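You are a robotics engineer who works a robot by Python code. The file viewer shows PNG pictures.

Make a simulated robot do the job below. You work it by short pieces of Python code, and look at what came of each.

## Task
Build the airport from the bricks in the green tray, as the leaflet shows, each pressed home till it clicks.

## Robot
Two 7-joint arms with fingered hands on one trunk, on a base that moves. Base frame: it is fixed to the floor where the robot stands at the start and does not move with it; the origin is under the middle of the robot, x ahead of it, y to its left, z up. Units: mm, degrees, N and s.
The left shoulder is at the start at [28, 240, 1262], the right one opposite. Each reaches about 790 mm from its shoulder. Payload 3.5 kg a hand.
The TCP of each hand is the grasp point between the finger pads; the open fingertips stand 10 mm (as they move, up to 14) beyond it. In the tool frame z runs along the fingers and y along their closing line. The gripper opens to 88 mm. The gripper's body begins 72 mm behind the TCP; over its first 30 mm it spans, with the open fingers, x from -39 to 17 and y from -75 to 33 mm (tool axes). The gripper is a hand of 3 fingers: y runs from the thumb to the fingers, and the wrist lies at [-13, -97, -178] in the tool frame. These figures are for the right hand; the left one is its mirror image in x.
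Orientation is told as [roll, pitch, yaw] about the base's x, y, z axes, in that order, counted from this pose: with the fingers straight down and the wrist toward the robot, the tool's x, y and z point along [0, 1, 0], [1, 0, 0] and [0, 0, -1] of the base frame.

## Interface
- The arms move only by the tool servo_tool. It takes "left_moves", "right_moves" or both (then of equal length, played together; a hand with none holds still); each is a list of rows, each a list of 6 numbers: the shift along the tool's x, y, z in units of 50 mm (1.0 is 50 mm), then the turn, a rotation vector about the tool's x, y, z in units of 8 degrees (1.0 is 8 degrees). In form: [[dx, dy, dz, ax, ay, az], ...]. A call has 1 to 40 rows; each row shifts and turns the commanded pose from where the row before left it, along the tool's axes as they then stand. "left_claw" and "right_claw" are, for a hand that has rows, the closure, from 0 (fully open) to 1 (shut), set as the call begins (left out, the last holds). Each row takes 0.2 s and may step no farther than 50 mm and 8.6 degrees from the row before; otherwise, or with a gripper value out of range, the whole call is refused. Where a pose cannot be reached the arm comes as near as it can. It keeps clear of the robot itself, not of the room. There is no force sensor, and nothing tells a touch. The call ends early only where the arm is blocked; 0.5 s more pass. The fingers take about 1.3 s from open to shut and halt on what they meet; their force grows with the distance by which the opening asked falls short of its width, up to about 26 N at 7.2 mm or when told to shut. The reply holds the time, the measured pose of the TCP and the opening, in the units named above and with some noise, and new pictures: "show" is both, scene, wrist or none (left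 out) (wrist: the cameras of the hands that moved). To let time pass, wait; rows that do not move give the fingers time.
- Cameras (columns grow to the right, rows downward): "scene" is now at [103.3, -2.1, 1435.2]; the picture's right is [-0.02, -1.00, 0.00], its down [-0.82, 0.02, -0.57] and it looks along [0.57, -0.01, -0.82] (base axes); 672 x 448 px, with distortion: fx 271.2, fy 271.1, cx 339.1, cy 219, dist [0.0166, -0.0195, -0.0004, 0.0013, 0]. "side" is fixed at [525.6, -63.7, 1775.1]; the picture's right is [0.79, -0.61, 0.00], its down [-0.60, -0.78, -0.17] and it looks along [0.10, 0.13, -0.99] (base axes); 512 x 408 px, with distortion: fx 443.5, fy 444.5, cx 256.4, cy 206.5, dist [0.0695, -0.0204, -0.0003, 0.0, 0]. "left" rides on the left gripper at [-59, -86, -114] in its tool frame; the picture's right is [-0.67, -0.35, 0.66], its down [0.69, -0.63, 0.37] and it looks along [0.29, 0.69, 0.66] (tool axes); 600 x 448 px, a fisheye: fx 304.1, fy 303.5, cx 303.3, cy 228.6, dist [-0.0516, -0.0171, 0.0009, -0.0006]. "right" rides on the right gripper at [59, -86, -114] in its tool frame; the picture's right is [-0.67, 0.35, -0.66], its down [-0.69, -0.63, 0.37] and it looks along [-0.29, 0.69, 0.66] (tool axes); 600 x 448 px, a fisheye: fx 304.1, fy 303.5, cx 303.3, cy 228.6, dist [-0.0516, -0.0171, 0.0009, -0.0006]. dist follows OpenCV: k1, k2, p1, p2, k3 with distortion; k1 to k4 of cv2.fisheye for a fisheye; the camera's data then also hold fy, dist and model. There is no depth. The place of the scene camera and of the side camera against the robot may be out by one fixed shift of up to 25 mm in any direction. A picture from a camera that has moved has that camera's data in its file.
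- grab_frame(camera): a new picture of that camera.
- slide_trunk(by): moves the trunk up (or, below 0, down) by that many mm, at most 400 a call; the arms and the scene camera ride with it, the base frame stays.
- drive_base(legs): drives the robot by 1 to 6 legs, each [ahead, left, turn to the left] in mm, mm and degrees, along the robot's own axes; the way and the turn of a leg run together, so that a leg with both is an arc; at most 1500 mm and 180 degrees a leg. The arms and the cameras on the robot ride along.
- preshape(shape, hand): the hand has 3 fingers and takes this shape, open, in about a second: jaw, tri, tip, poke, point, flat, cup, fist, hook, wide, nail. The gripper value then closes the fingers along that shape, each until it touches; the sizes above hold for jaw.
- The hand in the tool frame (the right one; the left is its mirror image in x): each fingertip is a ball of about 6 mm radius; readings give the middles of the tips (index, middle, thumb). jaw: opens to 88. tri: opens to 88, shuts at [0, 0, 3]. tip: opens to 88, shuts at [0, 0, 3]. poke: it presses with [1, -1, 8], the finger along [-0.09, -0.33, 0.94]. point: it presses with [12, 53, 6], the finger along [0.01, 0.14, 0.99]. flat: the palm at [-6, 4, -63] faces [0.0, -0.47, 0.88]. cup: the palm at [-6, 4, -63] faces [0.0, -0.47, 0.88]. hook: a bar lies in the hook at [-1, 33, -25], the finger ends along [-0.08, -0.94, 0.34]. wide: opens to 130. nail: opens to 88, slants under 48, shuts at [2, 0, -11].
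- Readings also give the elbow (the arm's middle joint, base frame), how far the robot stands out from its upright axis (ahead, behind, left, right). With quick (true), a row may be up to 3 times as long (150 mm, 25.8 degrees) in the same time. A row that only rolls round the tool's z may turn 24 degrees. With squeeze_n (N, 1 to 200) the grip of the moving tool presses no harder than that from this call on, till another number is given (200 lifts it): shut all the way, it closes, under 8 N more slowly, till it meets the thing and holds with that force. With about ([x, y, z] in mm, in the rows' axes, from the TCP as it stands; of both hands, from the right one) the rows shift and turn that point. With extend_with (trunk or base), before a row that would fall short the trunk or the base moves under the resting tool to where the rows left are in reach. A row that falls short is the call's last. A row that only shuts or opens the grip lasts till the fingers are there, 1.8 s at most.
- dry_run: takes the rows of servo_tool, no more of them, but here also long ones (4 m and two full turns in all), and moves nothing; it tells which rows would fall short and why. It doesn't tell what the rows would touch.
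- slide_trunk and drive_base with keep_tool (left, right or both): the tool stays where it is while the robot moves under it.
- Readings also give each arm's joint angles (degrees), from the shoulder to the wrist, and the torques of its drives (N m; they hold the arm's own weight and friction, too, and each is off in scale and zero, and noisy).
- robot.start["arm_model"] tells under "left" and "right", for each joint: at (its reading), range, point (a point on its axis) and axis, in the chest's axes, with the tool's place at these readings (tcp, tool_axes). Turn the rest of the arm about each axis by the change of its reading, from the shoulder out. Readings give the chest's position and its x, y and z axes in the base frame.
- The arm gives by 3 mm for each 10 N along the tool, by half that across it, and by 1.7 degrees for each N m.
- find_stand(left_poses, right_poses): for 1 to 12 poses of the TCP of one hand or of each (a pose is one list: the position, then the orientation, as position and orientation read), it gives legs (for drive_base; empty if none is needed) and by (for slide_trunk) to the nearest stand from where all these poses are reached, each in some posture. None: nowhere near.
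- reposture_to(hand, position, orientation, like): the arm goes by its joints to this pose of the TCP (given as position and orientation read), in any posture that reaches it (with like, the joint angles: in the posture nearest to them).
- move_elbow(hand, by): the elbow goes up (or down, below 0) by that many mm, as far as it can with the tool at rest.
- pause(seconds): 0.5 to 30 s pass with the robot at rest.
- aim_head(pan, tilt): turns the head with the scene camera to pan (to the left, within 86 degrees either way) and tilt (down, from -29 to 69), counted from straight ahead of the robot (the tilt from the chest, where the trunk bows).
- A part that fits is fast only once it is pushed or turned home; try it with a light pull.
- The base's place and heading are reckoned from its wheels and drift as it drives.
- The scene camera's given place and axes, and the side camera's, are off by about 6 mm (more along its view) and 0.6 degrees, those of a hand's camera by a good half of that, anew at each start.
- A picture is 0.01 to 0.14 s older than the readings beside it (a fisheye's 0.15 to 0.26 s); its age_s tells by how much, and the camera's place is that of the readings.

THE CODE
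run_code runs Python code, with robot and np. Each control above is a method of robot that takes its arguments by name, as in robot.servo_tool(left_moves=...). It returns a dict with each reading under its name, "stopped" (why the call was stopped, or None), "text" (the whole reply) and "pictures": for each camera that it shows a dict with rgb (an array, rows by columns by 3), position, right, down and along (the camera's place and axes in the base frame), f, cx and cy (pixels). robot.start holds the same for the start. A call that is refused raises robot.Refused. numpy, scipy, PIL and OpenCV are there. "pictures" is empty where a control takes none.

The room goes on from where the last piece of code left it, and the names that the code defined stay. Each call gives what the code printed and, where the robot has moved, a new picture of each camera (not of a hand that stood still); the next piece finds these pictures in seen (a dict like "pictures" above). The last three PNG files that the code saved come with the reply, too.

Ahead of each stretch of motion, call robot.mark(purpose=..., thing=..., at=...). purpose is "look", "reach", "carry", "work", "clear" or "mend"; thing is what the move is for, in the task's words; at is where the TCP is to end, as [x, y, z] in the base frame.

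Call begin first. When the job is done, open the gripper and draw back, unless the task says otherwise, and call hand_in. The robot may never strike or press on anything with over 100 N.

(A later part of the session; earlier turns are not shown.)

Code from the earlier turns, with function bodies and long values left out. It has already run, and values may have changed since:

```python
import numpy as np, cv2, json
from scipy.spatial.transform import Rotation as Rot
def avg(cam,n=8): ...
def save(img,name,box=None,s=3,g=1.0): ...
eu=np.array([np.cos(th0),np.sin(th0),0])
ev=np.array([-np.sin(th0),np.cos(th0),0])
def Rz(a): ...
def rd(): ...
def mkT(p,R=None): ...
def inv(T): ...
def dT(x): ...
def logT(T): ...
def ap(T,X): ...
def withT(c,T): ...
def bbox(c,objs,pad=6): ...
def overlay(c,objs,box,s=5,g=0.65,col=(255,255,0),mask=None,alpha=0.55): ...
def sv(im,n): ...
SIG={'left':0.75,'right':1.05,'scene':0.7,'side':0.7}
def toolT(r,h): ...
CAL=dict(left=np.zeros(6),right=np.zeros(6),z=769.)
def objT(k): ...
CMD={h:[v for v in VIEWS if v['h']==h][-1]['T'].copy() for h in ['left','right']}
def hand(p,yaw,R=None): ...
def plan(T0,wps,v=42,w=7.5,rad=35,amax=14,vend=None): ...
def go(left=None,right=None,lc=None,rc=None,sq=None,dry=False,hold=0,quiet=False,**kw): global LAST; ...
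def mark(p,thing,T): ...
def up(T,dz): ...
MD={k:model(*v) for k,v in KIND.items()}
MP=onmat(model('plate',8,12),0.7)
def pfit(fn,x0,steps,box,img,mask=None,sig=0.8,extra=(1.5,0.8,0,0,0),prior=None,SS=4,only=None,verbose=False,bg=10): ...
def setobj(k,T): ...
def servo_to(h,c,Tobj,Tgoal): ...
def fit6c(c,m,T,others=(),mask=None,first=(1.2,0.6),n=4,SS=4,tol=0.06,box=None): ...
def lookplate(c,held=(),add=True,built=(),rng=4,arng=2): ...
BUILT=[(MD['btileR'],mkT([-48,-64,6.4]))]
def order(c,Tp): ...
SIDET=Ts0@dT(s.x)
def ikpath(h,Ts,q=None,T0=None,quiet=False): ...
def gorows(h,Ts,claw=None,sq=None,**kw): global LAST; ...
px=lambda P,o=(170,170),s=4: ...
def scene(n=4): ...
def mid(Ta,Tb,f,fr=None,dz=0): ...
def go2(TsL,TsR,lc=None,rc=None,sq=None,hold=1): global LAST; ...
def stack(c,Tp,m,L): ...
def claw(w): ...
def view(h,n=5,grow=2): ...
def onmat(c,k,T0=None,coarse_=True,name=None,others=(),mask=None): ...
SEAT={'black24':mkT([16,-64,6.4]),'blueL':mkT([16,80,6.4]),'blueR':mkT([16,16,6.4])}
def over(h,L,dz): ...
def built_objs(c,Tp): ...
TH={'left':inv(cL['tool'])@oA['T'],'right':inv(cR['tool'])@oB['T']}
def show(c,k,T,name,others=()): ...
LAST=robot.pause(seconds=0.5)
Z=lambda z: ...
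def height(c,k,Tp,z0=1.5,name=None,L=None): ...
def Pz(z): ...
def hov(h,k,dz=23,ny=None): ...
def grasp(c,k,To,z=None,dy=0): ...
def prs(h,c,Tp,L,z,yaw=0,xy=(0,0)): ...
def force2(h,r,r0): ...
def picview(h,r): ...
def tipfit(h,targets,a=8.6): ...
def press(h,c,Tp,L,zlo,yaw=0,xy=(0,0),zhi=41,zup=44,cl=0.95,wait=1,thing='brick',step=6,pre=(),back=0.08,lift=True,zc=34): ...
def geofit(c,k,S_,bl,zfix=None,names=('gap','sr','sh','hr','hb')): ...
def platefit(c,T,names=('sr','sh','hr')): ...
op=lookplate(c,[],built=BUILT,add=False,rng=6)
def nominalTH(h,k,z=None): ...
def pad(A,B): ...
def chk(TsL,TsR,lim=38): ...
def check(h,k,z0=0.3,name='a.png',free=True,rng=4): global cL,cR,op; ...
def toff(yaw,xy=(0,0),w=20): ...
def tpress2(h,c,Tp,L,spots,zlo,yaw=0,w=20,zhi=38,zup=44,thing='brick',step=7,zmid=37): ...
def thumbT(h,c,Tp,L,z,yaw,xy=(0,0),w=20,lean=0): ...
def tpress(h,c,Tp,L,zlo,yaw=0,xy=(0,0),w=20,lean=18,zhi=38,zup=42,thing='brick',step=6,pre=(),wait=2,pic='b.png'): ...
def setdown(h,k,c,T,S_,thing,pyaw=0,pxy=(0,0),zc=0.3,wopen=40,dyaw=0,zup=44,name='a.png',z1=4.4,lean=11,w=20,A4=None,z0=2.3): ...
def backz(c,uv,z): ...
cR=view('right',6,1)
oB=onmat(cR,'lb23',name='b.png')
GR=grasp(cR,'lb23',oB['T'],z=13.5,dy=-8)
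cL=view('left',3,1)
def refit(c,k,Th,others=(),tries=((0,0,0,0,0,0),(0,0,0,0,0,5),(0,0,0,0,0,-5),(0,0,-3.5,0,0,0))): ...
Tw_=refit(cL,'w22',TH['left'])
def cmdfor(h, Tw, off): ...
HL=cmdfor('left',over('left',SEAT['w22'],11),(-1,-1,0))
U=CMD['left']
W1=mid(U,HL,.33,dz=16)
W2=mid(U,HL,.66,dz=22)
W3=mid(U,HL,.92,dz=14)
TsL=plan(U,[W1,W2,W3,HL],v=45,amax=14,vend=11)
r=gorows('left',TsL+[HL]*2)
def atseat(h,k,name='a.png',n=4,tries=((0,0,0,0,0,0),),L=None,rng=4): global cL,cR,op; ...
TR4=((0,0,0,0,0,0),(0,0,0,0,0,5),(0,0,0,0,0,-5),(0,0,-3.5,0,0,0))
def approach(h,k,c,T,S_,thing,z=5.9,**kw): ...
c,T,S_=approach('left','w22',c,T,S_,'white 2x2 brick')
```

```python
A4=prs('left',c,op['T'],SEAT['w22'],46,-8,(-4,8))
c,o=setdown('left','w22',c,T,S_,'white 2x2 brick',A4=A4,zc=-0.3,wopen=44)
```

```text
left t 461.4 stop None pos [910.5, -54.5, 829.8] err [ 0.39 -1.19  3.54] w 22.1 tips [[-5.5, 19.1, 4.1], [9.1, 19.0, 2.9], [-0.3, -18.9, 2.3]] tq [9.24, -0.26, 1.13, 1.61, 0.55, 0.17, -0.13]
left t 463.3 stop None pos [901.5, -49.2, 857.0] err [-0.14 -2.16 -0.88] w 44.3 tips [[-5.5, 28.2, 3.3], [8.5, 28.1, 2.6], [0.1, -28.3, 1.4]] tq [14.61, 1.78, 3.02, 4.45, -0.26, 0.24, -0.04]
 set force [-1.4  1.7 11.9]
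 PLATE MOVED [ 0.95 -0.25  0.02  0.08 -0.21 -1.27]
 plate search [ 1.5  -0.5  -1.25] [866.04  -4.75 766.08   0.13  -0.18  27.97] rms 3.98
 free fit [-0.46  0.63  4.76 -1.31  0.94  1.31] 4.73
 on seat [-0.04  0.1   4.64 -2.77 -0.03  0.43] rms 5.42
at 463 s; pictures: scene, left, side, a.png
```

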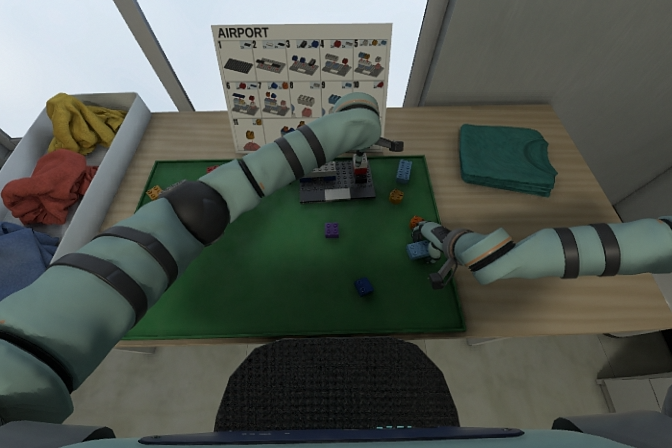

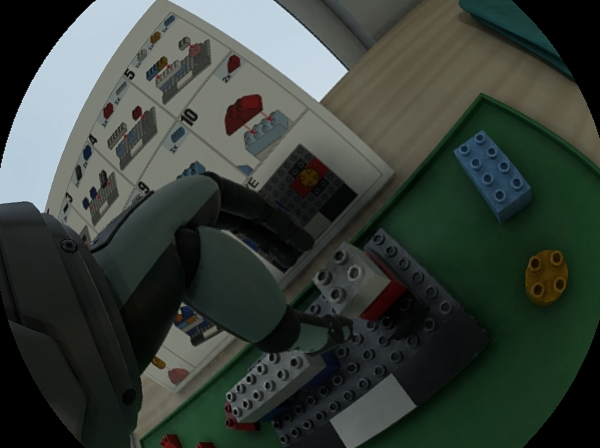

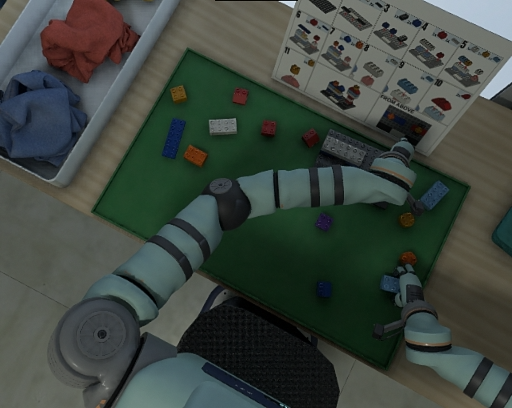

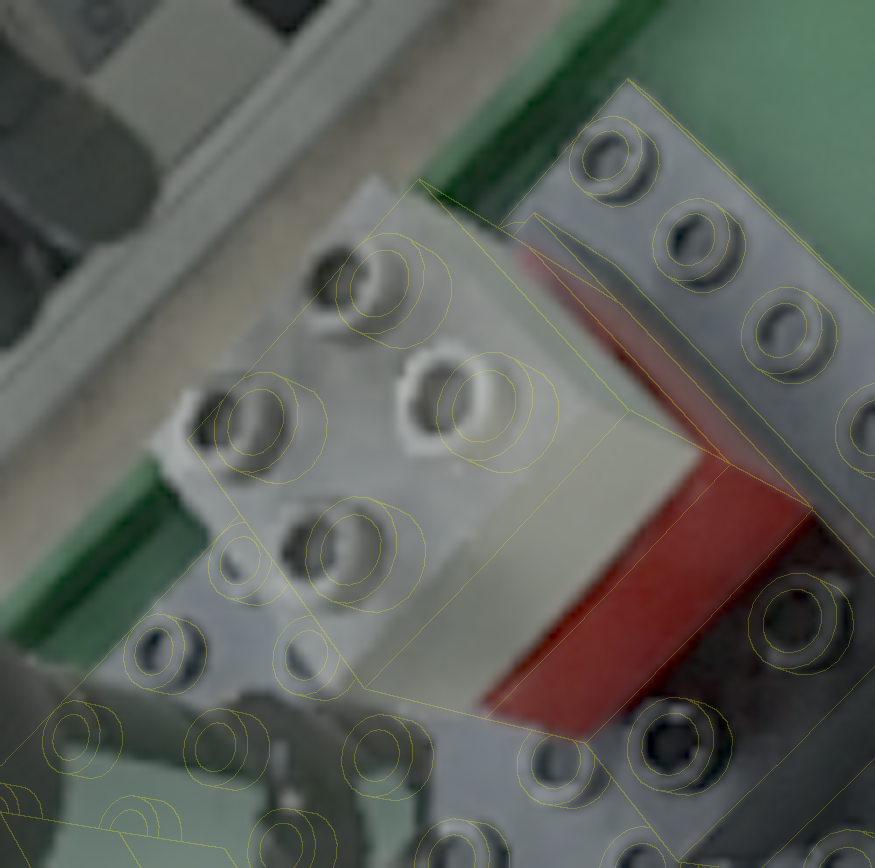

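```python
c=view('left',12,1); cL=c
op=lookplate(c,[(MD['w22'],objT('plate')@SEAT['w22']@mkT([0,0,4]))],built=BUILT,add=False); S_=op['T']@SEAT['w22']
bl=built_objs(c,op['T'])
o6=fit6c(c,MD['w22'],S_@dT([-.4,.6,4.7,0,0,1]),others=bl,first=(.5,)); print(logT(inv(S_)@o6['T']),o6['rms'])
def underfit(c,ku,Tp,post,x0=(0,0,0,0,0,0),pri=(1,1,1,1,1,1.5)):
    m=MD[ku]; L=SEAT[ku]; Su=Tp@L
    pre=[(MP,Tp)]+[(mm,Tp@l) for mm,l in order(c,Tp) if not np.allclose(l,L) and l[2,3]<=L[2,3]]; box=bbox(c,[(m,Su)],10)
    o=pfit(lambda x:(c,pre+[(m,Su@dT(x))]+list(post)),x0,[.3,.3,.4,1,1,1],box,c['rgb'],c['mask'],SIG[c['h']],(.8,.4,0,0,0),only=[len(pre)],prior=(x0,pri))
    print(' under',ku,o['x'].round(2),o['sd'].round(2),round(o['rms'],2)); return o
underfit(c,'redB',op['T'],[(MD['w22'],o6['T'])]); underfit(c,'redB',op['T'],[(MD['w22'],o6['T'])],pri=(.02,.02,2,.05,.05,.05))
for yw,w_,ln in ((-8,44,0),(-25,44,0),(-25,20,10),(-40,20,10),(-8,20,10)):
    B=thumbT('left',c,op['T'],SEAT['w22'],28,yw,(0,0),w_,ln); print(yw,w_,ln,end=' '); ikpath('left',[up(B,12),up(B,-16)])
```

```text
plate search [ 1.  -0.5 -0.5] [866.06  -4.79 766.06  -0.    -0.08  27.92] rms 3.96
[-0.59  0.59  4.78 -1.15  0.84  1.35] 4.70843518926023
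 under redB [ 0.18 -0.13 -0.94  0.31  1.15 -0.29] [0.15 0.1  0.28 0.3  0.36 0.23] 2.75
 under redB [ 0.02 -0.03 -0.24  0.05  0.03  0.01] [0.02 0.02 0.14 0.05 0.05 0.05] 2.93
-8 44 0 left q [ 75.  -1. -53.  38.  45. -69.  71.] e 0.0 max 0.1 elbow uvz [ 533. -217. 1052.] wrist [ 742. -408. 1004.]
-25 44 0 left q [ 74.   2. -53.  39.  53. -61.  48.] e 0.0 max 0.1 elbow uvz [ 537. -203. 1051.] wrist [ 750. -390. 1004.]
-25 20 10 left q [ 81.  -6. -48.  19.  63. -64.  36.] e 0.1 max 0.1 elbow uvz [ 532. -250. 1083.] wrist [ 769. -397. 1015.]
-40 20 10 left q [ 84.  -7. -46.  11.  73. -60.  10.] e 1.6 max 1.6 elbow uvz [ 531. -261. 1094.] wrist [ 776. -387. 1015.]
-8 20 10 left q [ 82.  -7. -48.  18.  56. -69.  58.] e 0.1 max 0.1 elbow uvz [ 529. -258. 1083.] wrist [ 762. -410. 1015.]
at 463 s; pictures: none, as the robot has not moved
```

```python
Tp=op['T']; f=lambda z,x,y: thumbT('left',c,Tp,SEAT['w22'],z,-8,(x,y),43,0)
Ts=plan(CMD['left'],[f(41,-6,1),f(39,-.2,.8),f(30,-.2,.8)],v=18,amax=10,rad=4,vend=5)+[f(28.8,-.2,.6),f(28.3,0.2,-.4),f(28,0.3,-1.2),f(27.8,-.4,-.6),f(27.5,0,0)]
mark('work','white 2x2 brick',Ts[-1]); rh=LAST
r=gorows('left',Ts,sq=200); print(force2('left',r,rh)[0].round(1),'thumb',ap(inv(Tp@SEAT['w22'])@toolT(r,'left'),np.array(r['left_fingertips'][2])).round(1))
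c,o=check('left','w22',3)
```

```text
left t 465.8 stop None pos [936.8, -44.2, 843.5] err [ 0.37 -2.1   3.3 ] w 44.3 tips [[-5.5, 28.2, 3.3], [8.5, 28.1, 2.6], [0.8, -29.5, 2.3]] tq [9.95, 0.53, 1.08, 1.71, 0.33, 0.25, -0.06]
[-2.6  2.1 12. ] thumb [-1.   0.7 30.5]
 plate search [1.5 0.  0. ] [866.25  -4.23 766.19   0.03  -0.24  28.22] rms 4.22
 free fit [-0.49  0.44  5.47 -0.62 -0.41  2.31] 4.91
 on seat [-0.04  0.05  5.1  -2.35 -1.28  0.77] rms 5.64
at 466 s; pictures: scene, left, side, a.png
```

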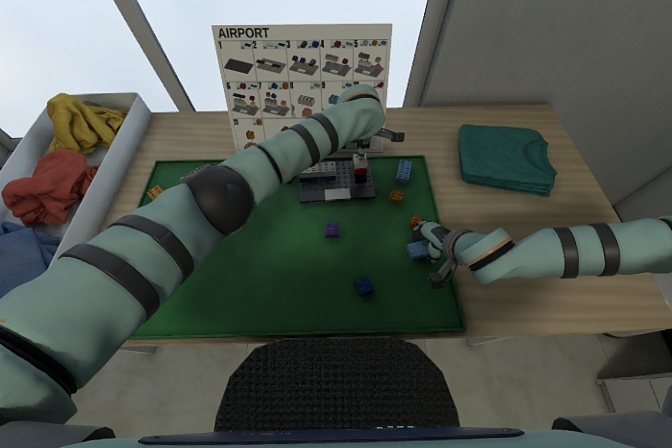

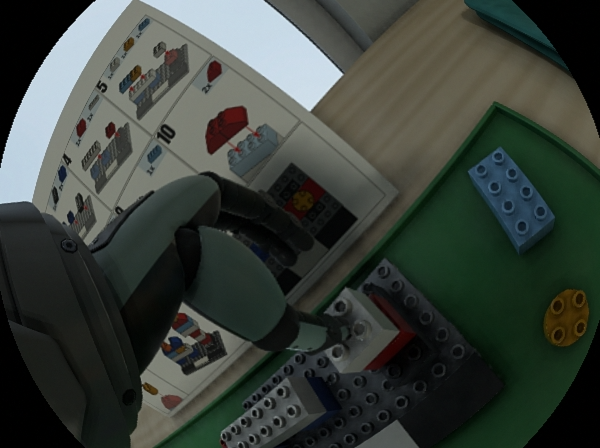

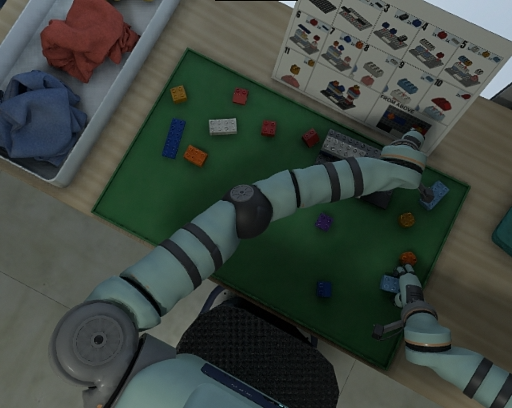

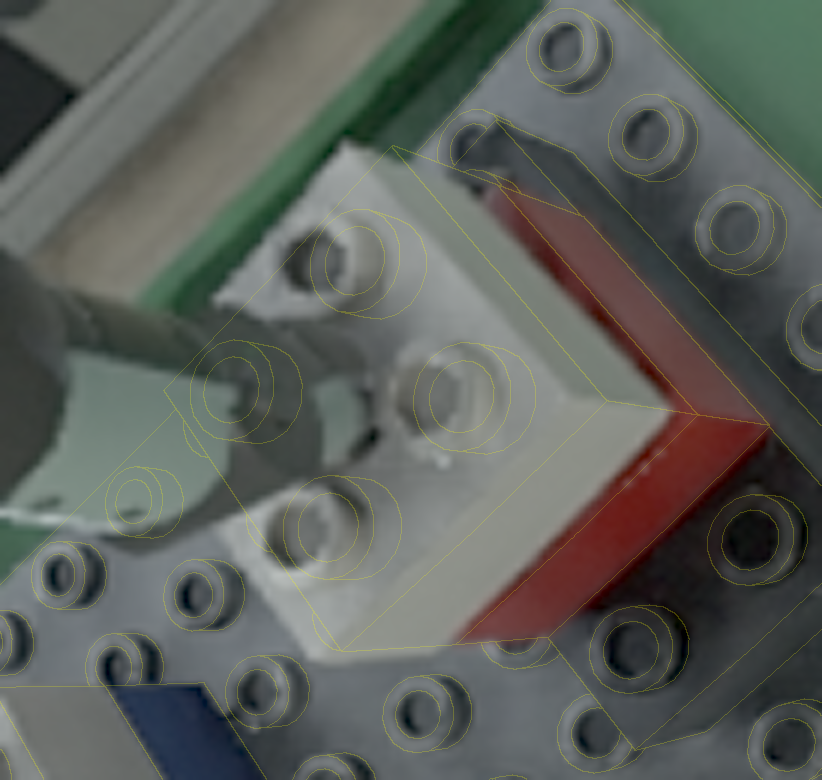

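```python
c0=cL; f2=lambda z,x,y,yw: (lambda T_: T_)(Ts[-1]@np.eye(4))
def nudge(h,T0,Tp,d,dyaw=0,tip=(0,-29,2.3)):
    p=ap(T0,np.array(tip,float)); return mkT(p+Tp[:3,:3]@np.array(d,float))@mkT([0,0,0],Rz(dyaw))@mkT(-p)@T0
N0=CMD['left'].copy(); N=[nudge('left',N0,Tp,(0.2,-1.2,0.8),-1.5),nudge('left',N0,Tp,(0.2,-2.3,0.8),-3)]
mark('work','white 2x2 brick',N[-1])
r=gorows('left',N+[N[-1]]); print(force2('left',r,rh)[0].round(1),'thumb',ap(inv(Tp@SEAT['w22'])@toolT(r,'left'),np.array(r['left_fingertips'][2])).round(1))
c,o=check('left','w22',3)
```

```text
left t 466.9 stop None pos [939.5, -47.0, 842.5] err [ 1.34 -1.52  1.5 ] w 44.9 tips [[-5.5, 28.2, 3.3], [8.5, 28.1, 2.6], [-0.5, -29.8, 3.0]] tq [12.89, 2.2, 1.87, 3.89, -0.17, 0.44, 0.03]
[-3.1  1.9  5.3] thumb [-0.1 -2.5 28.6]
 plate search [0. 0. 0.] [866.02  -4.5  766.25   0.01  -0.31  28.22] rms 4.21
 free fit [-0.39 -0.66  4.39  2.61 -1.48  0.14] 4.23
 on seat [ 0.03 -0.07  3.57  3.27 -1.45  0.42] rms 4.49
at 467 s; pictures: scene, left, side, a.png
```

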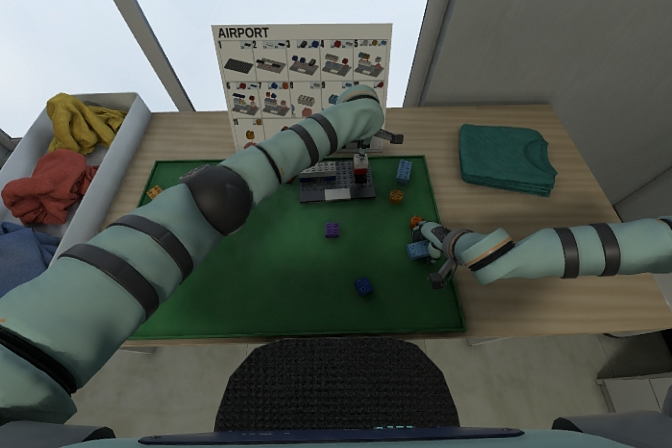

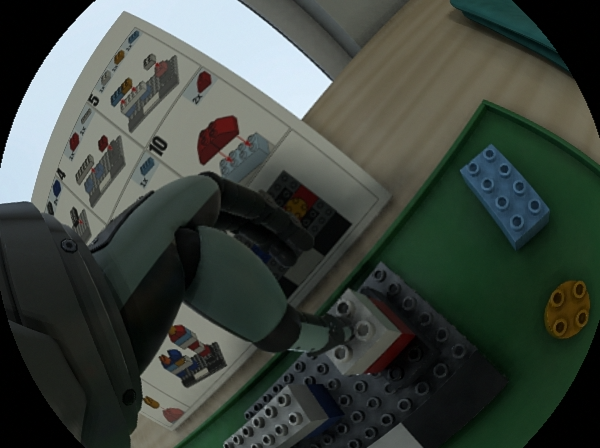

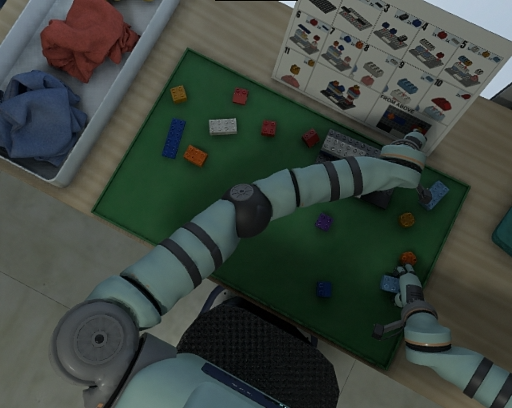

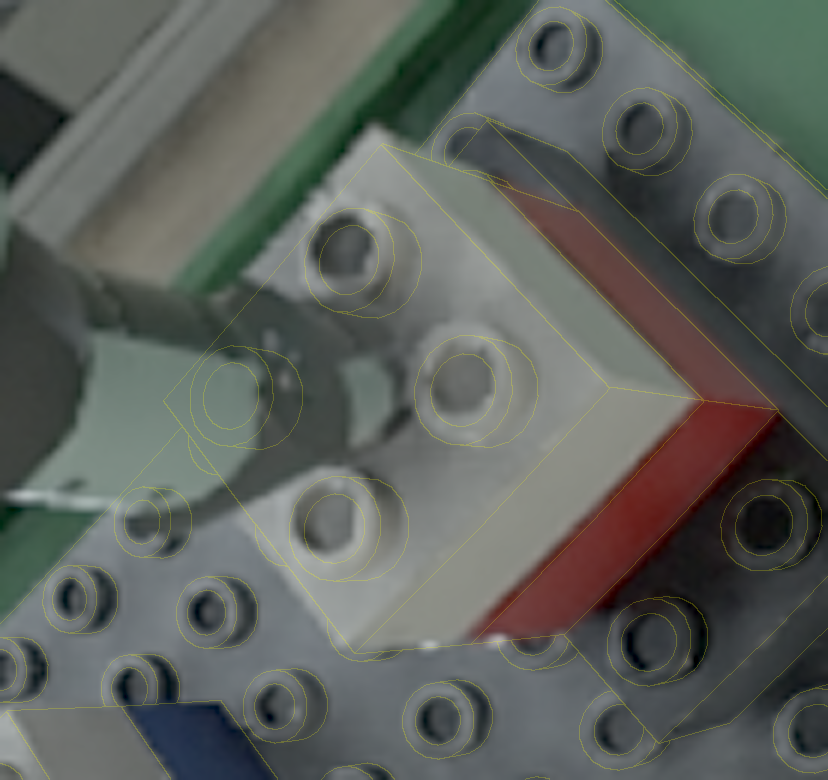

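```python
B1=nudge('left',CMD['left'],Tp,(0,1.6,-3)); B2=up(B1,-15.5); B3=up(B1,19)
mark('work','white 2x2 brick',B2)
r0=gorows('left',[B1]+plan(B1,[B2],v=6,amax=6,vend=3.5),show='wrist')
if r0['stopped']: CMD['left']=toolT(r0,'left')
r1=gorows('left',plan(CMD['left'],[B3],v=18,amax=11)+[B3]*2)
print(force2('left',r0,r1)[0].round(1),'thumb',ap(inv(Tp@SEAT['w22'])@toolT(r0,'left'),np.array(r0['left_fingertips'][2])).round(1))
c,o=check('left','w22',0.3,rng=6)
```

```text
left t 468.4 stop None pos [937.1, -47.2, 838.3] err [-0.32 -3.14 15.8 ] w 44.1 tips [[-5.5, 28.2, 3.3], [8.5, 28.1, 2.6], [1.1, -27.0, 2.1]] tq [-3.94, -1.19, -2.14, -6.11, 0.9, -1.57, -0.34]
left t 469.9 stop None pos [937.5, -45.2, 856.5] err [ 0.08 -1.14 -0.5 ] w 43.9 tips [[-5.5, 28.2, 3.3], [8.5, 28.1, 2.6], [-0.1, -28.7, 2.7]] tq [14.52, 2.89, 2.39, 4.9, -0.3, 0.21, 0.0]
[-2.7 -0.6 37.1] thumb [ 0.7 -0.5 26. ]
 plate search [ 1.    0.5  -0.25] [866.15  -3.96 766.66   0.04  -0.2   28.23] rms 4.09
 free fit [-0.41 -0.53  1.3   0.05 -0.24  0.18] 3.84
 on seat [ 0.04 -0.09  0.87  0.81 -0.84  0.25] rms 4.08
at 470 s; pictures: scene, left, side, a.png
```

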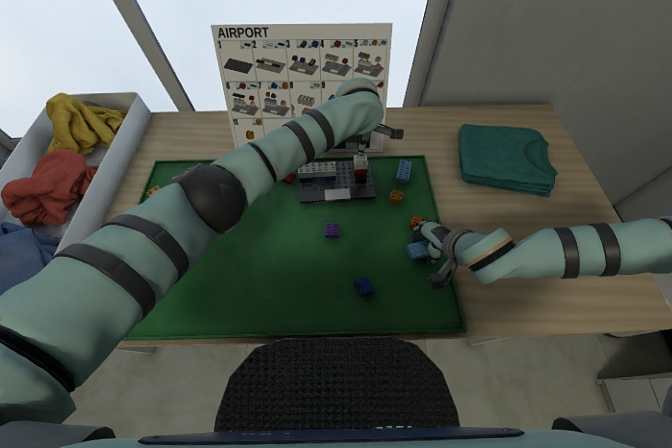

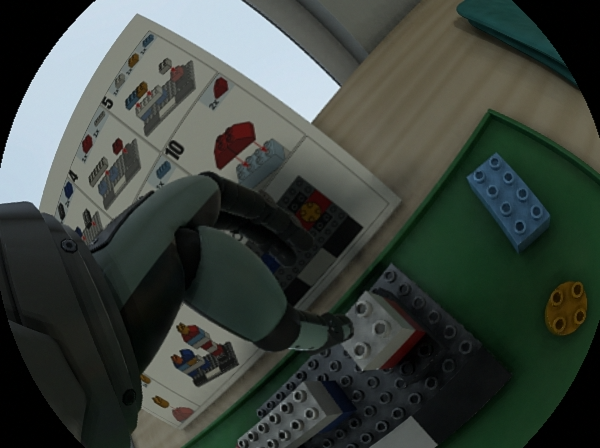

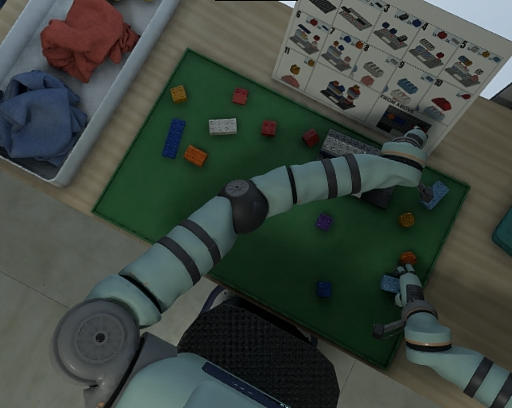

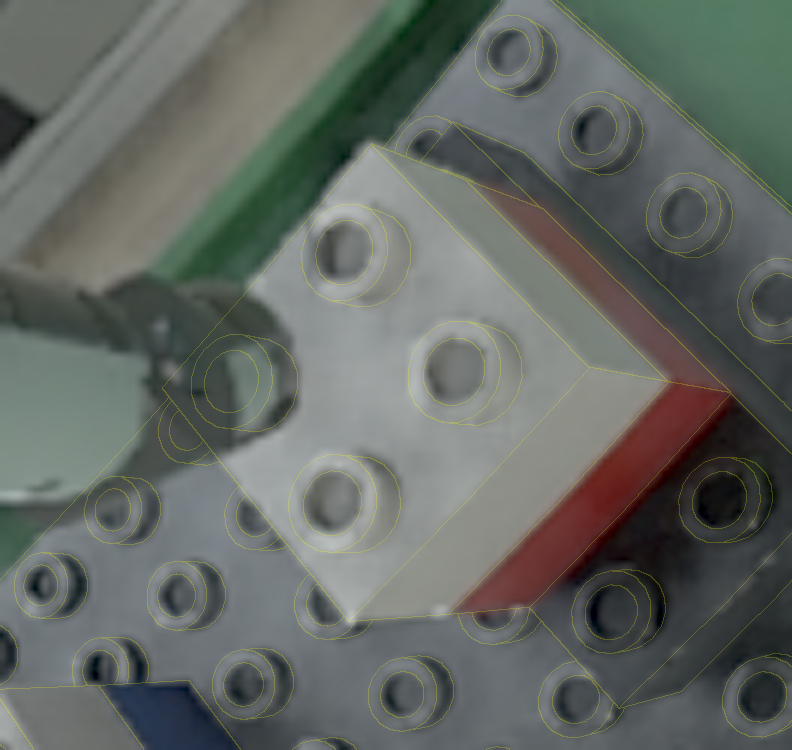

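```python
def stackfit(c,Tp,parts,sig=None,name=None,zs=None,extra=(1.0,.5,0,0,0),fixplate=False):
    """fit the pose of the whole model and one height per listed part (each lifts all above it in its list)"""
    Ls=[SEAT[k] for k in parts]; rest=[(m,L) for m,L in BUILT if not any(np.allclose(L,l) for l in Ls)]
    def objs(x):
        T=Tp@dT(x[:6]); cum=np.cumsum(x[6:])
        al=rest+[(MD[k],mkT([0,0,z_])@L) for k,L,z_ in zip(parts,Ls,cum)]
        al=sorted(al,key=lambda b:(round(b[1][2,3]/6.4),-np.linalg.norm(ap(Tp,b[1][:3,3])-c['position'])))
        return [(MP,T)]+[(m,T@L) for m,L in al]
    x0=np.zeros(6+len(parts)); box=bbox(c,objs(x0),8); box=[max(box[0],0),max(box[1],0),min(box[2],c['rgb'].shape[1]),min(box[3],c['rgb'].shape[0])]
    o=pfit(lambda x:(c,objs(x)),x0,[.4,.4,.4,.25,.25,.25]+[.4]*len(parts),box,c['rgb'],c['mask'],SIG[c['h']] if sig is None else sig,extra,SS=3,prior=(x0,[4,4,2,.6,.6,2]+[3]*len(parts)))
    print(' stack',o['x'][:6].round(2),dict(zip(parts,o['x'][6:].round(2))),'sd',o['sd'][6:].round(2),round(o['rms'],2))
    if name: sv(overlay(c,objs(o['x']),box,max(1,int(1000/max(box[2]-box[0],box[3]-box[1]))),alpha=.22,g=0.5),name)
    return o
c2=view('right',16,1)
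o=stackfit(c2,objT('plate'),['black24','redB','w22'],name='a.png',extra=(2.5,1.5,1,.5,0,0,0))
o=stackfit(cL,op['T'],['black24','redB','w22'])
b=bbox(c2,[(MD['w22'],objT('plate')@SEAT['w22']),(MD['black24'],objT('plate')@SEAT['black24'])],8); save(c2['rgb'],'b.png',b,11,0.5)
```

```text
stack [-0.46 -0.26 -0.06 -0.12 -0.4  -0.12] {'black24': np.float64(-0.48), 'redB': np.float64(1.35), 'w22': np.float64(-1.19)} sd [0.27 0.44 0.38] 4.74
 stack [ 0.06 -0.05 -0.02  0.14  0.07 -0.06] {'black24': np.float64(-0.18), 'redB': np.float64(-0.72), 'w22': np.float64(1.37)} sd [0.16 0.23 0.17] 4.32
at 470 s; pictures: a.png, b.png
```

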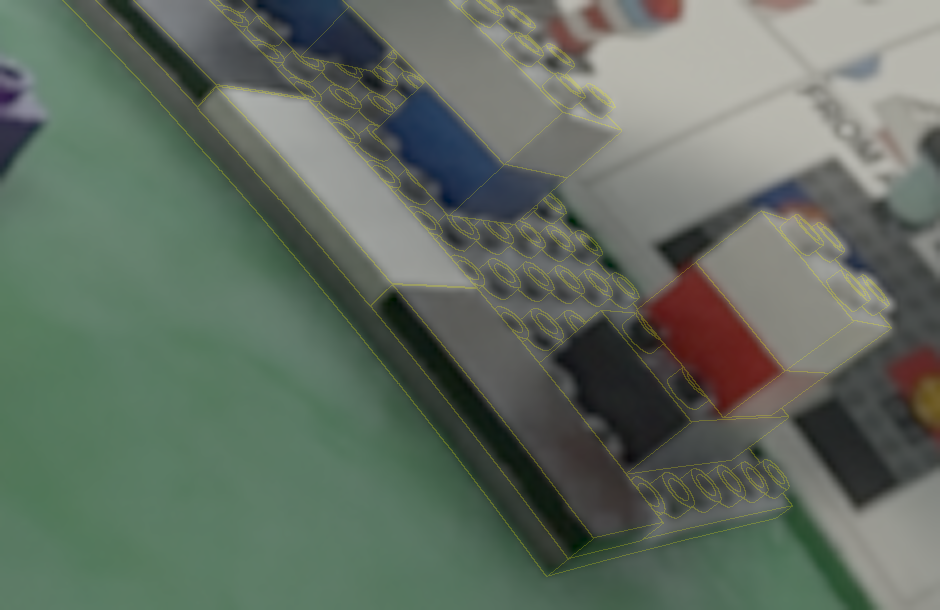

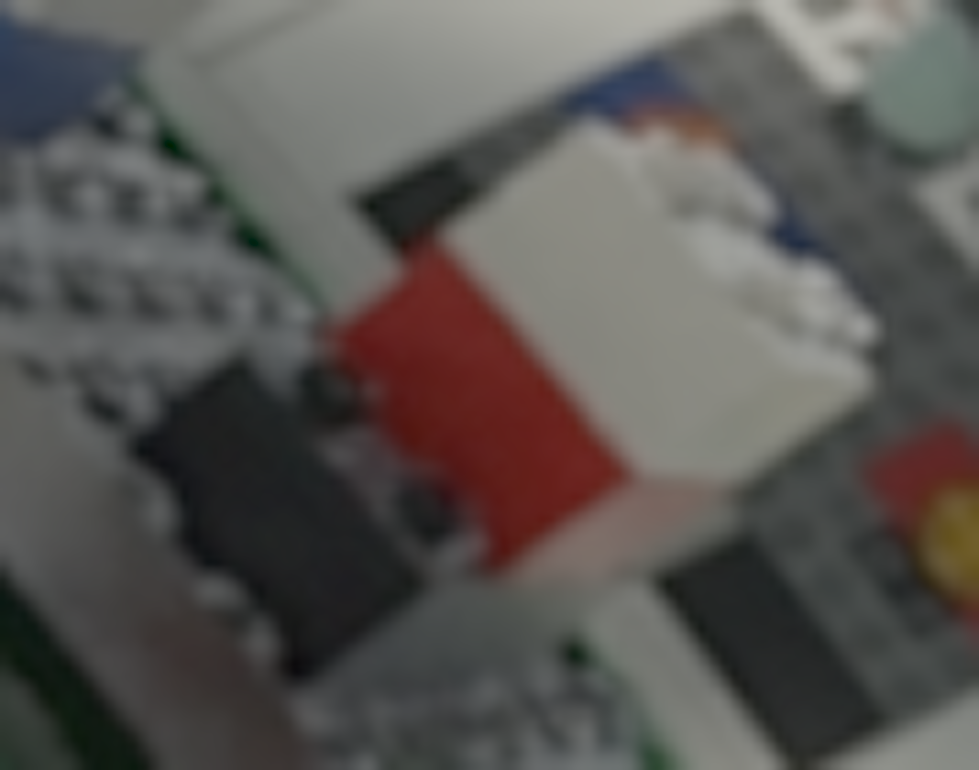

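```python
BUILT.append((MD['w22'],SEAT['w22']))
cR=c2; oB=onmat(cR,'lb23',coarse_=False)
HL=hov('left','yel22',23)
TsL=plan(CMD['left'],[mid(CMD['left'],HL,.25,dz=12),mid(CMD['left'],HL,.8,dz=16),HL])
GR=CMD['right']; UR=up(GR,28)
TsR=[GR]*(len(TsL)-4)+plan(GR,[UR],v=14,amax=8)
assert chk(TsL,TsR)
n1=len(TsL)-11
mark('reach','yellow 2x2 brick',HL)
r=go2(TsL,TsR,lc=claw(44),rc=claw(14),sq=200,hold=2); print(r['right_fingertips'])
cR=view('right',3,1); TH['right']=inv(hand([0.4,1.15-8,13.5],3.9))
Tb_=refit(cR,'lb23',TH['right'],tries=TR4); TH['right']=inv(cR['tool'])@Tb_; show(cR,'lb23',Tb_,'a.png')
cL=view('left',6,1); oW=onmat(cL,'yel22',name='b.png')
```

```text
lb23 moved [-0.23  0.52 -0.02] rms 3.0 tips rel part [ 27.2  -0.5   9.9  28.3 -13.9  10.3 -29.1  -9.7  10.8]
clear [151. 157. 175. 202. 234. 269. 307. 346. 387. 429. 470. 501. 532. 560. 578. 586.]
['every row is in reach', 'left fingertips at the last pose, as now bent (base frame): [[663.0, 378.0, 797.0], [669.0, 390.0, 798.0], [614.0, 405.0, 798.0]]', 'right fingertips at the last pose, as now bent (base frame): [[778.0, -242.0, 804.0], [788.0, -253.0, 804.0], [739.0, -284.0, 805.0]]']
left minz [81. 81. 80. 80. 78. 75. 72. 68. 65. 62. 58. 53. 45. 36. 31. 28.]
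right minz [ 2.  2.  2.  2.  2.  2.  2.  2.  2.  2.  2.  2.  6. 16. 26. 30.]
left t 474.2 stop None pos [641.2, 394.3, 802.7] err [ 1.43 -0.22 -0.86] w 44.3 elb [331.0, 267.9, 1039.6] q [38.3, 58.1, -25.7, 54.4, 120.3, -74.0, -47.6]
right t 474.2 stop None pos [761.5, -265.1, 807.9] err [-0.18 -2.23  2.87] w 22.7 elb [744.5, -592.0, 1118.6] q [58.4, 72.2, -90.0, 133.2, 30.7, -65.1, 103.3]
[[4.2, 18.8, 2.9], [-9.5, 18.8, 3.3], [-1.7, -19.4, 2.2]]
 refit [-0.56  0.39  1.33 -0.36  0.36  2.27] [np.float64(2.6), np.float64(2.6), np.float64(2.6), np.float64(5.2)] tips [ 19.3  -2.6   9.4  19.7 -16.3   8.9 -18.7  -9.6   9.8]
  yel22 moved [ 0.88 -0.47  0.78] rms 4.1 tips rel part [ 28.7  -8.3  33.   29.7   5.6  33.8 -28.2   1.8  32.3]
at 474 s; pictures: scene, right, left, side, a.png, b.png
```

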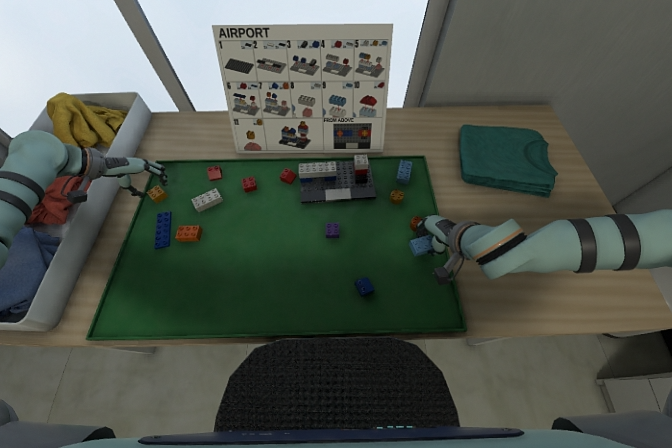

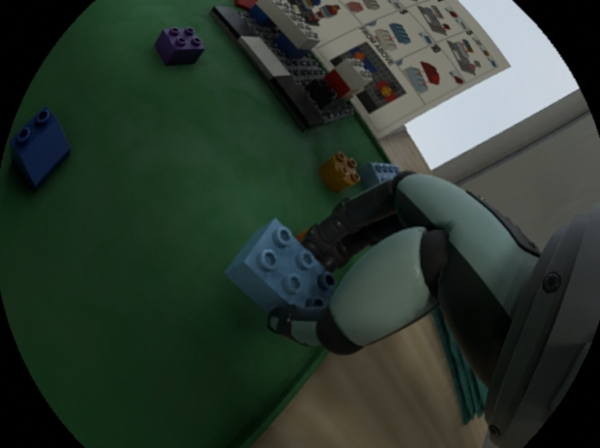

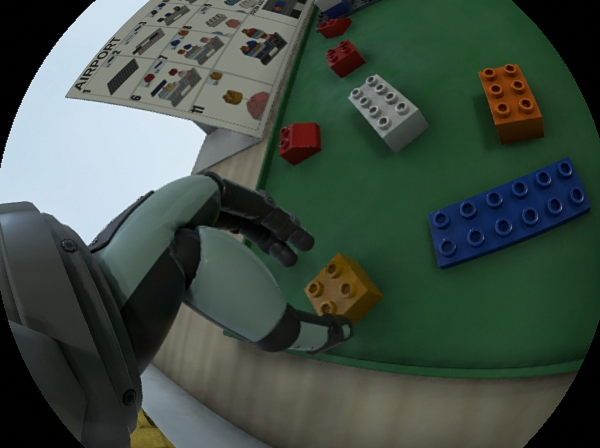

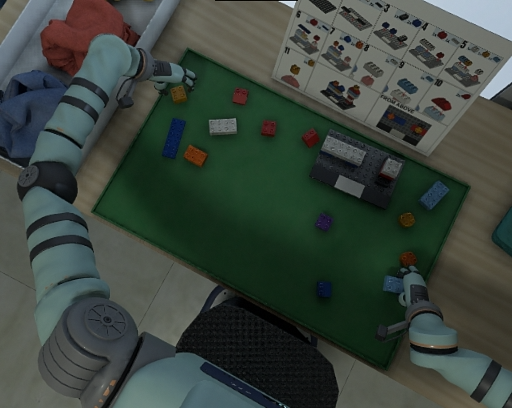

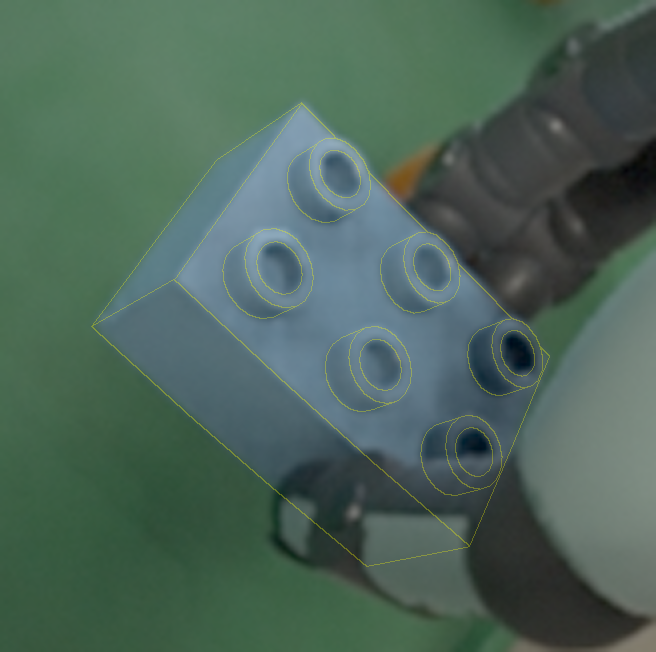

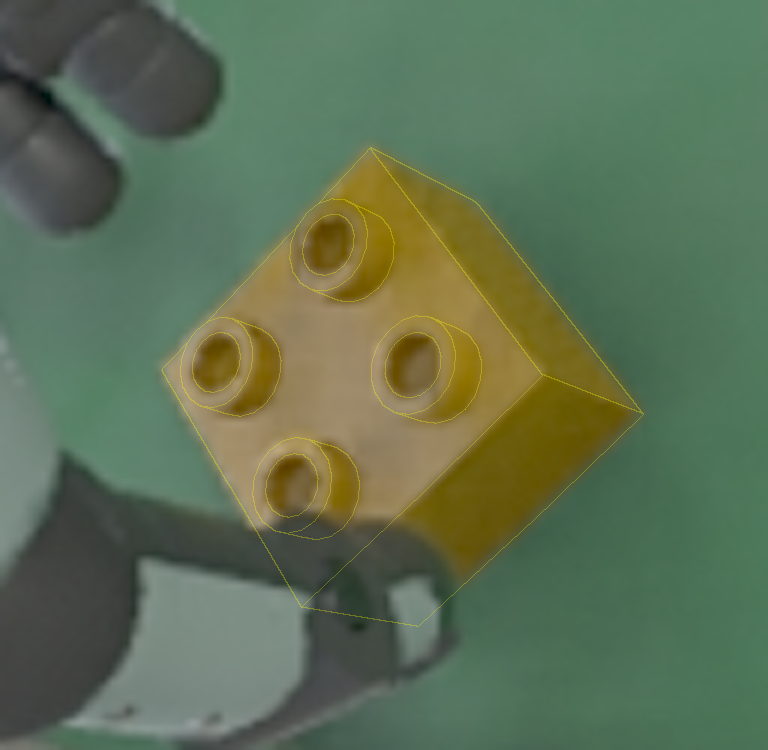

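```python
s_=scene(4); sd_=withT(avg('side',4),SIDET)
save(s_['rgb'],'a.png',[0,80,200,350],4,0.7); save(sd_['rgb'],'b.png',[0,0,200,220],4,0.7)
```

```text
at 474 s; pictures: a.png, b.png
```

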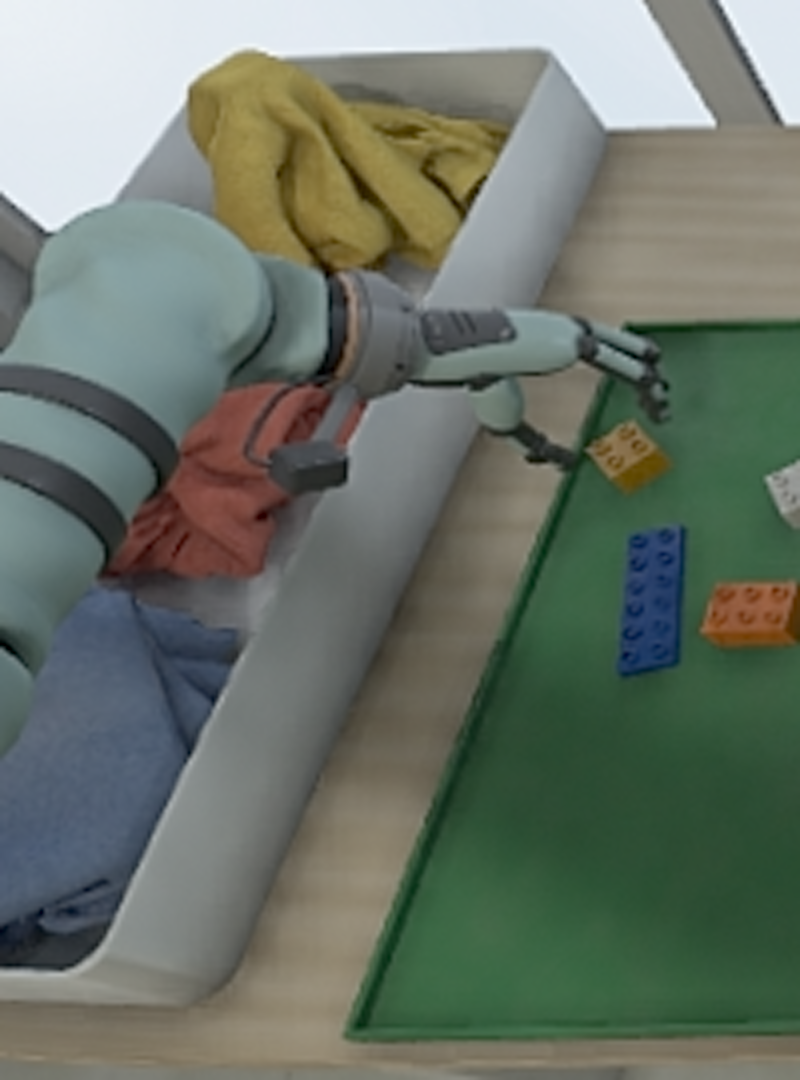

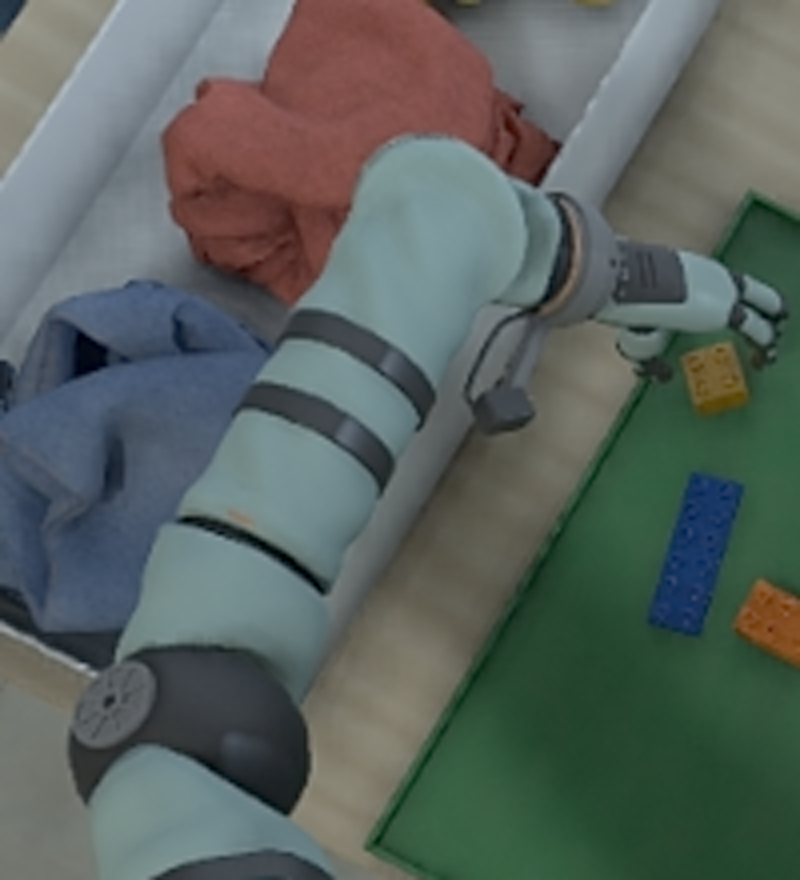

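```python
for z in (820,840,860,880,900,920):
    A=[backz(s_,q,z) for q in px([[425,300],[235,660]],(0,80),4)]; B=[backz(sd_,q,z) for q in px([[650,0],[550,175]],(0,0),4)]
    print(z,[round(ev[:2]@q[:2]) for q in A],[round(ev[:2]@q[:2]) for q in B])
wr=ap(CMD['left'],[13,-97,-178]); print('wrist uvz',eu[:2]@wr[:2],ev[:2]@wr[:2],wr[2])
```

```text
820 [231, 231] [224, 221]
840 [208, 208] [214, 211]
860 [186, 186] [203, 201]
880 [163, 163] [193, 191]
900 [141, 140] [183, 180]
920 [118, 118] [172, 170]
wrist uvz 692.1962433073521 174.18301748520125 981.5591460350892
at 474 s; pictures: none, as the robot has not moved
```

```python
setobj('yel22',oW['T']); GL=grasp(cL,'yel22',oW['T'],z=14)
HR=cmdfor('right',over('right',SEAT['lb23'],10),(-1.2,-1.2,3.6))
U=CMD['right']
TsR=plan(U,[mid(U,HR,.3,dz=8),mid(U,HR,.82,dz=15),HR],v=42,amax=12,vend=10,rad=25)
TsL=[CMD['left']]*3+plan(CMD['left'],[up(GL,10),GL],rad=5,amax=8)
print([round(ap(T_@TH['right'],[0,0,0])[2]-CAL['z']) for T_ in TsR])
assert chk(TsL,TsR)
mark('carry','light-blue 2x3 brick',HR)
r=go2(TsL,TsR,hold=2); print(r['right_fingertips'])
c,T,S_=atseat('right','lb23',tries=TR4)
```

```text
[28, 31, 35, 41, 46, 50, 55, 59, 59, 55, 52, 51]
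clear [579. 563. 537. 505. 474. 444. 407. 370. 337. 313. 298. 292.]
['every row is in reach', 'left fingertips at the last pose, as now bent (base frame): [[663.0, 378.0, 775.0], [669.0, 390.0, 776.0], [613.0, 405.0, 776.0]]', 'right fingertips at the last pose, as now bent (base frame): [[864.0, 74.0, 830.0], [871.0, 61.0, 830.0], [833.0, 50.0, 831.0]]']
left minz [28. 28. 28. 23. 11.  6.  6.  6.  6.  6.  6.  6.]
right minz [31. 34. 38. 44. 49. 53. 58. 62. 62. 58. 55. 54.]
left t 477.9 stop None pos [639.8, 393.9, 779.9] err [ 0.78 -0.3  -1.41] w 44.3 elb [337.7, 263.4, 1028.9] q [37.9, 55.8, -25.5, 51.6, 119.1, -72.1, -50.1]
right t 477.9 stop None pos [848.3, 61.6, 833.8] err [-3.08 -0.46  4.41] w 22.3 elb [744.8, -281.3, 1083.2] q [81.1, 14.0, -80.4, 63.2, 61.0, -72.2, 95.1]
[[5.7, 18.0, 2.2], [-9.6, 18.7, 2.7], [-0.4, -18.4, 2.4]]
 plate search [ 0.   -1.5   0.75] [865.89  -5.08 767.02  -0.04  -0.21  28.23] rms 3.01
 refit [-0.07  1.03 -0.42  0.72  0.3   0.71] [np.float64(3.7), np.float64(3.7), np.float64(3.8), np.float64(4.0)] tips [ 18.4  -2.2  10.6  19.4 -17.5  10.2 -17.9  -8.9  10.1]
 rel seat [-0.27  3.55  9.5   0.81  0.47  0.96] | by hold [-0.19  2.52  9.92  0.09  0.17  0.24]
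at 478 s; pictures: scene, right, left, side, a.png
```

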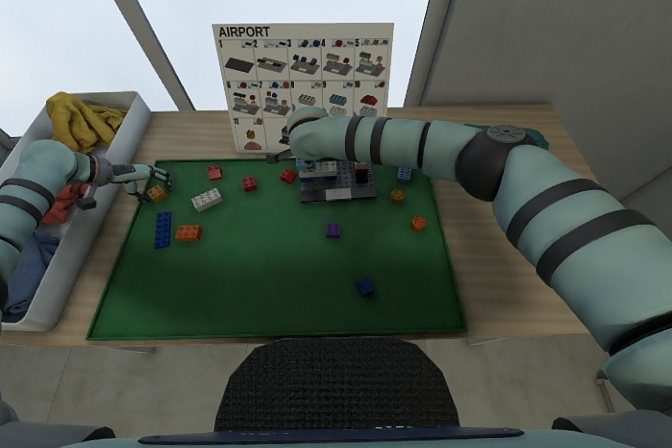

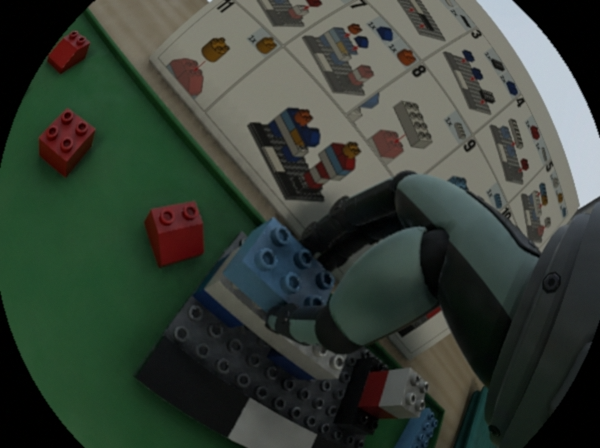

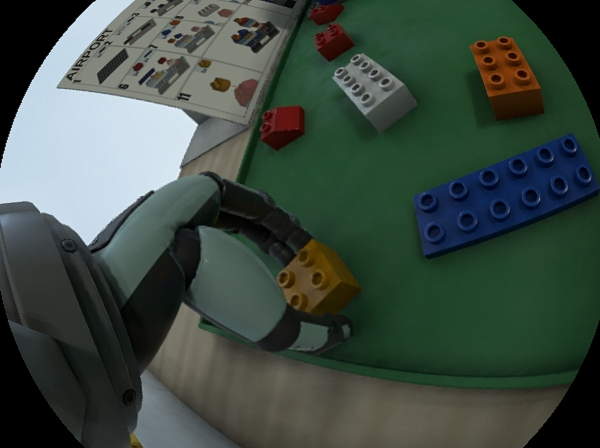

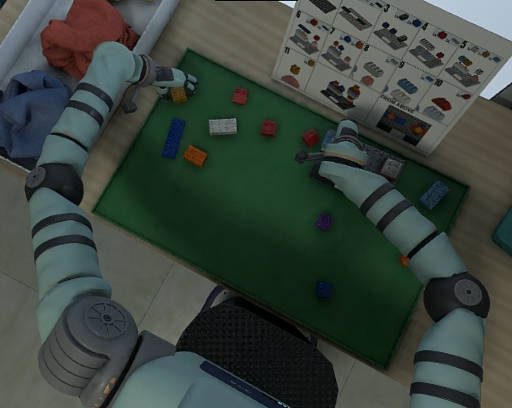

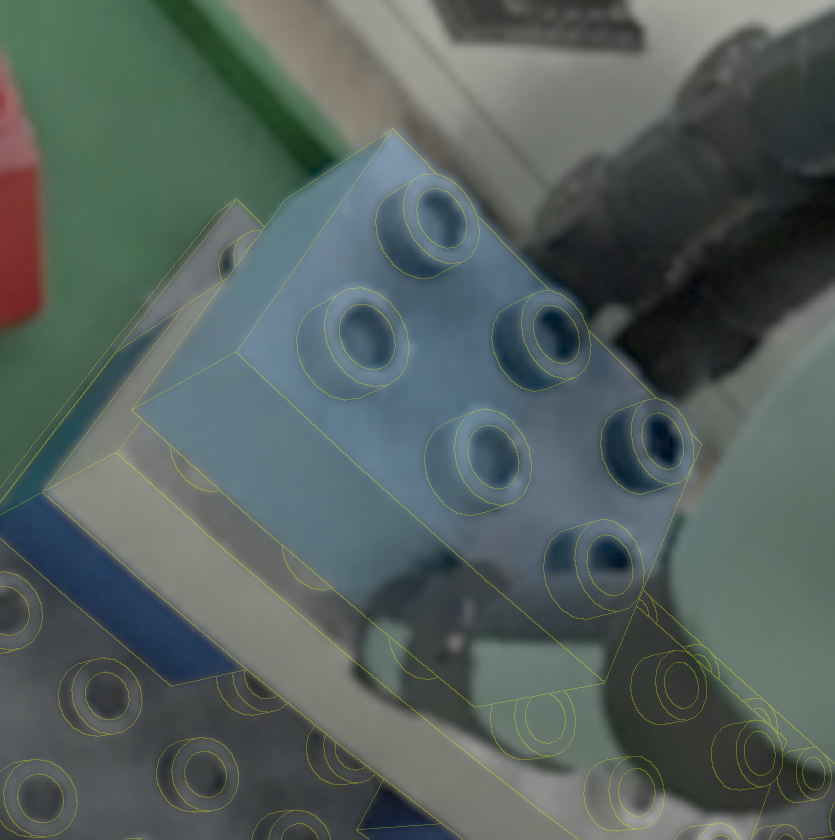

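```python
c,T,S_=approach('right','lb23',c,T,S_,'light-blue 2x3 brick',z=6.3)
```

```text
right t 479.2 stop None pos [850.9, 57.6, 829.7] err [-2.12 -1.49  3.38] w 22.3 tips [[5.7, 18.0, 2.2], [-9.6, 18.7, 2.7], [-0.4, -18.4, 2.4]] tq [14.31, 2.09, 1.8, 0.85, -0.19, -0.13, -0.06]
 plate search [ 0.  -1.5  0. ] [866.76  -6.35 766.15  -0.39  -0.25  28.1 ] rms 3.16
 refit [ 0.05  0.05  0.05  0.   -0.14  0.  ] [np.float64(3.7)] tips [ 18.4  -2.3  10.5  19.4 -17.6  10.1 -17.9  -9.   10. ]
 rel seat [ 0.21 -0.26  6.88  0.5  -0.36  0.19] | by hold [ 0.18 -0.31  6.82  0.49 -0.22  0.19]
at 479 s; pictures: scene, right, side, a.png
```

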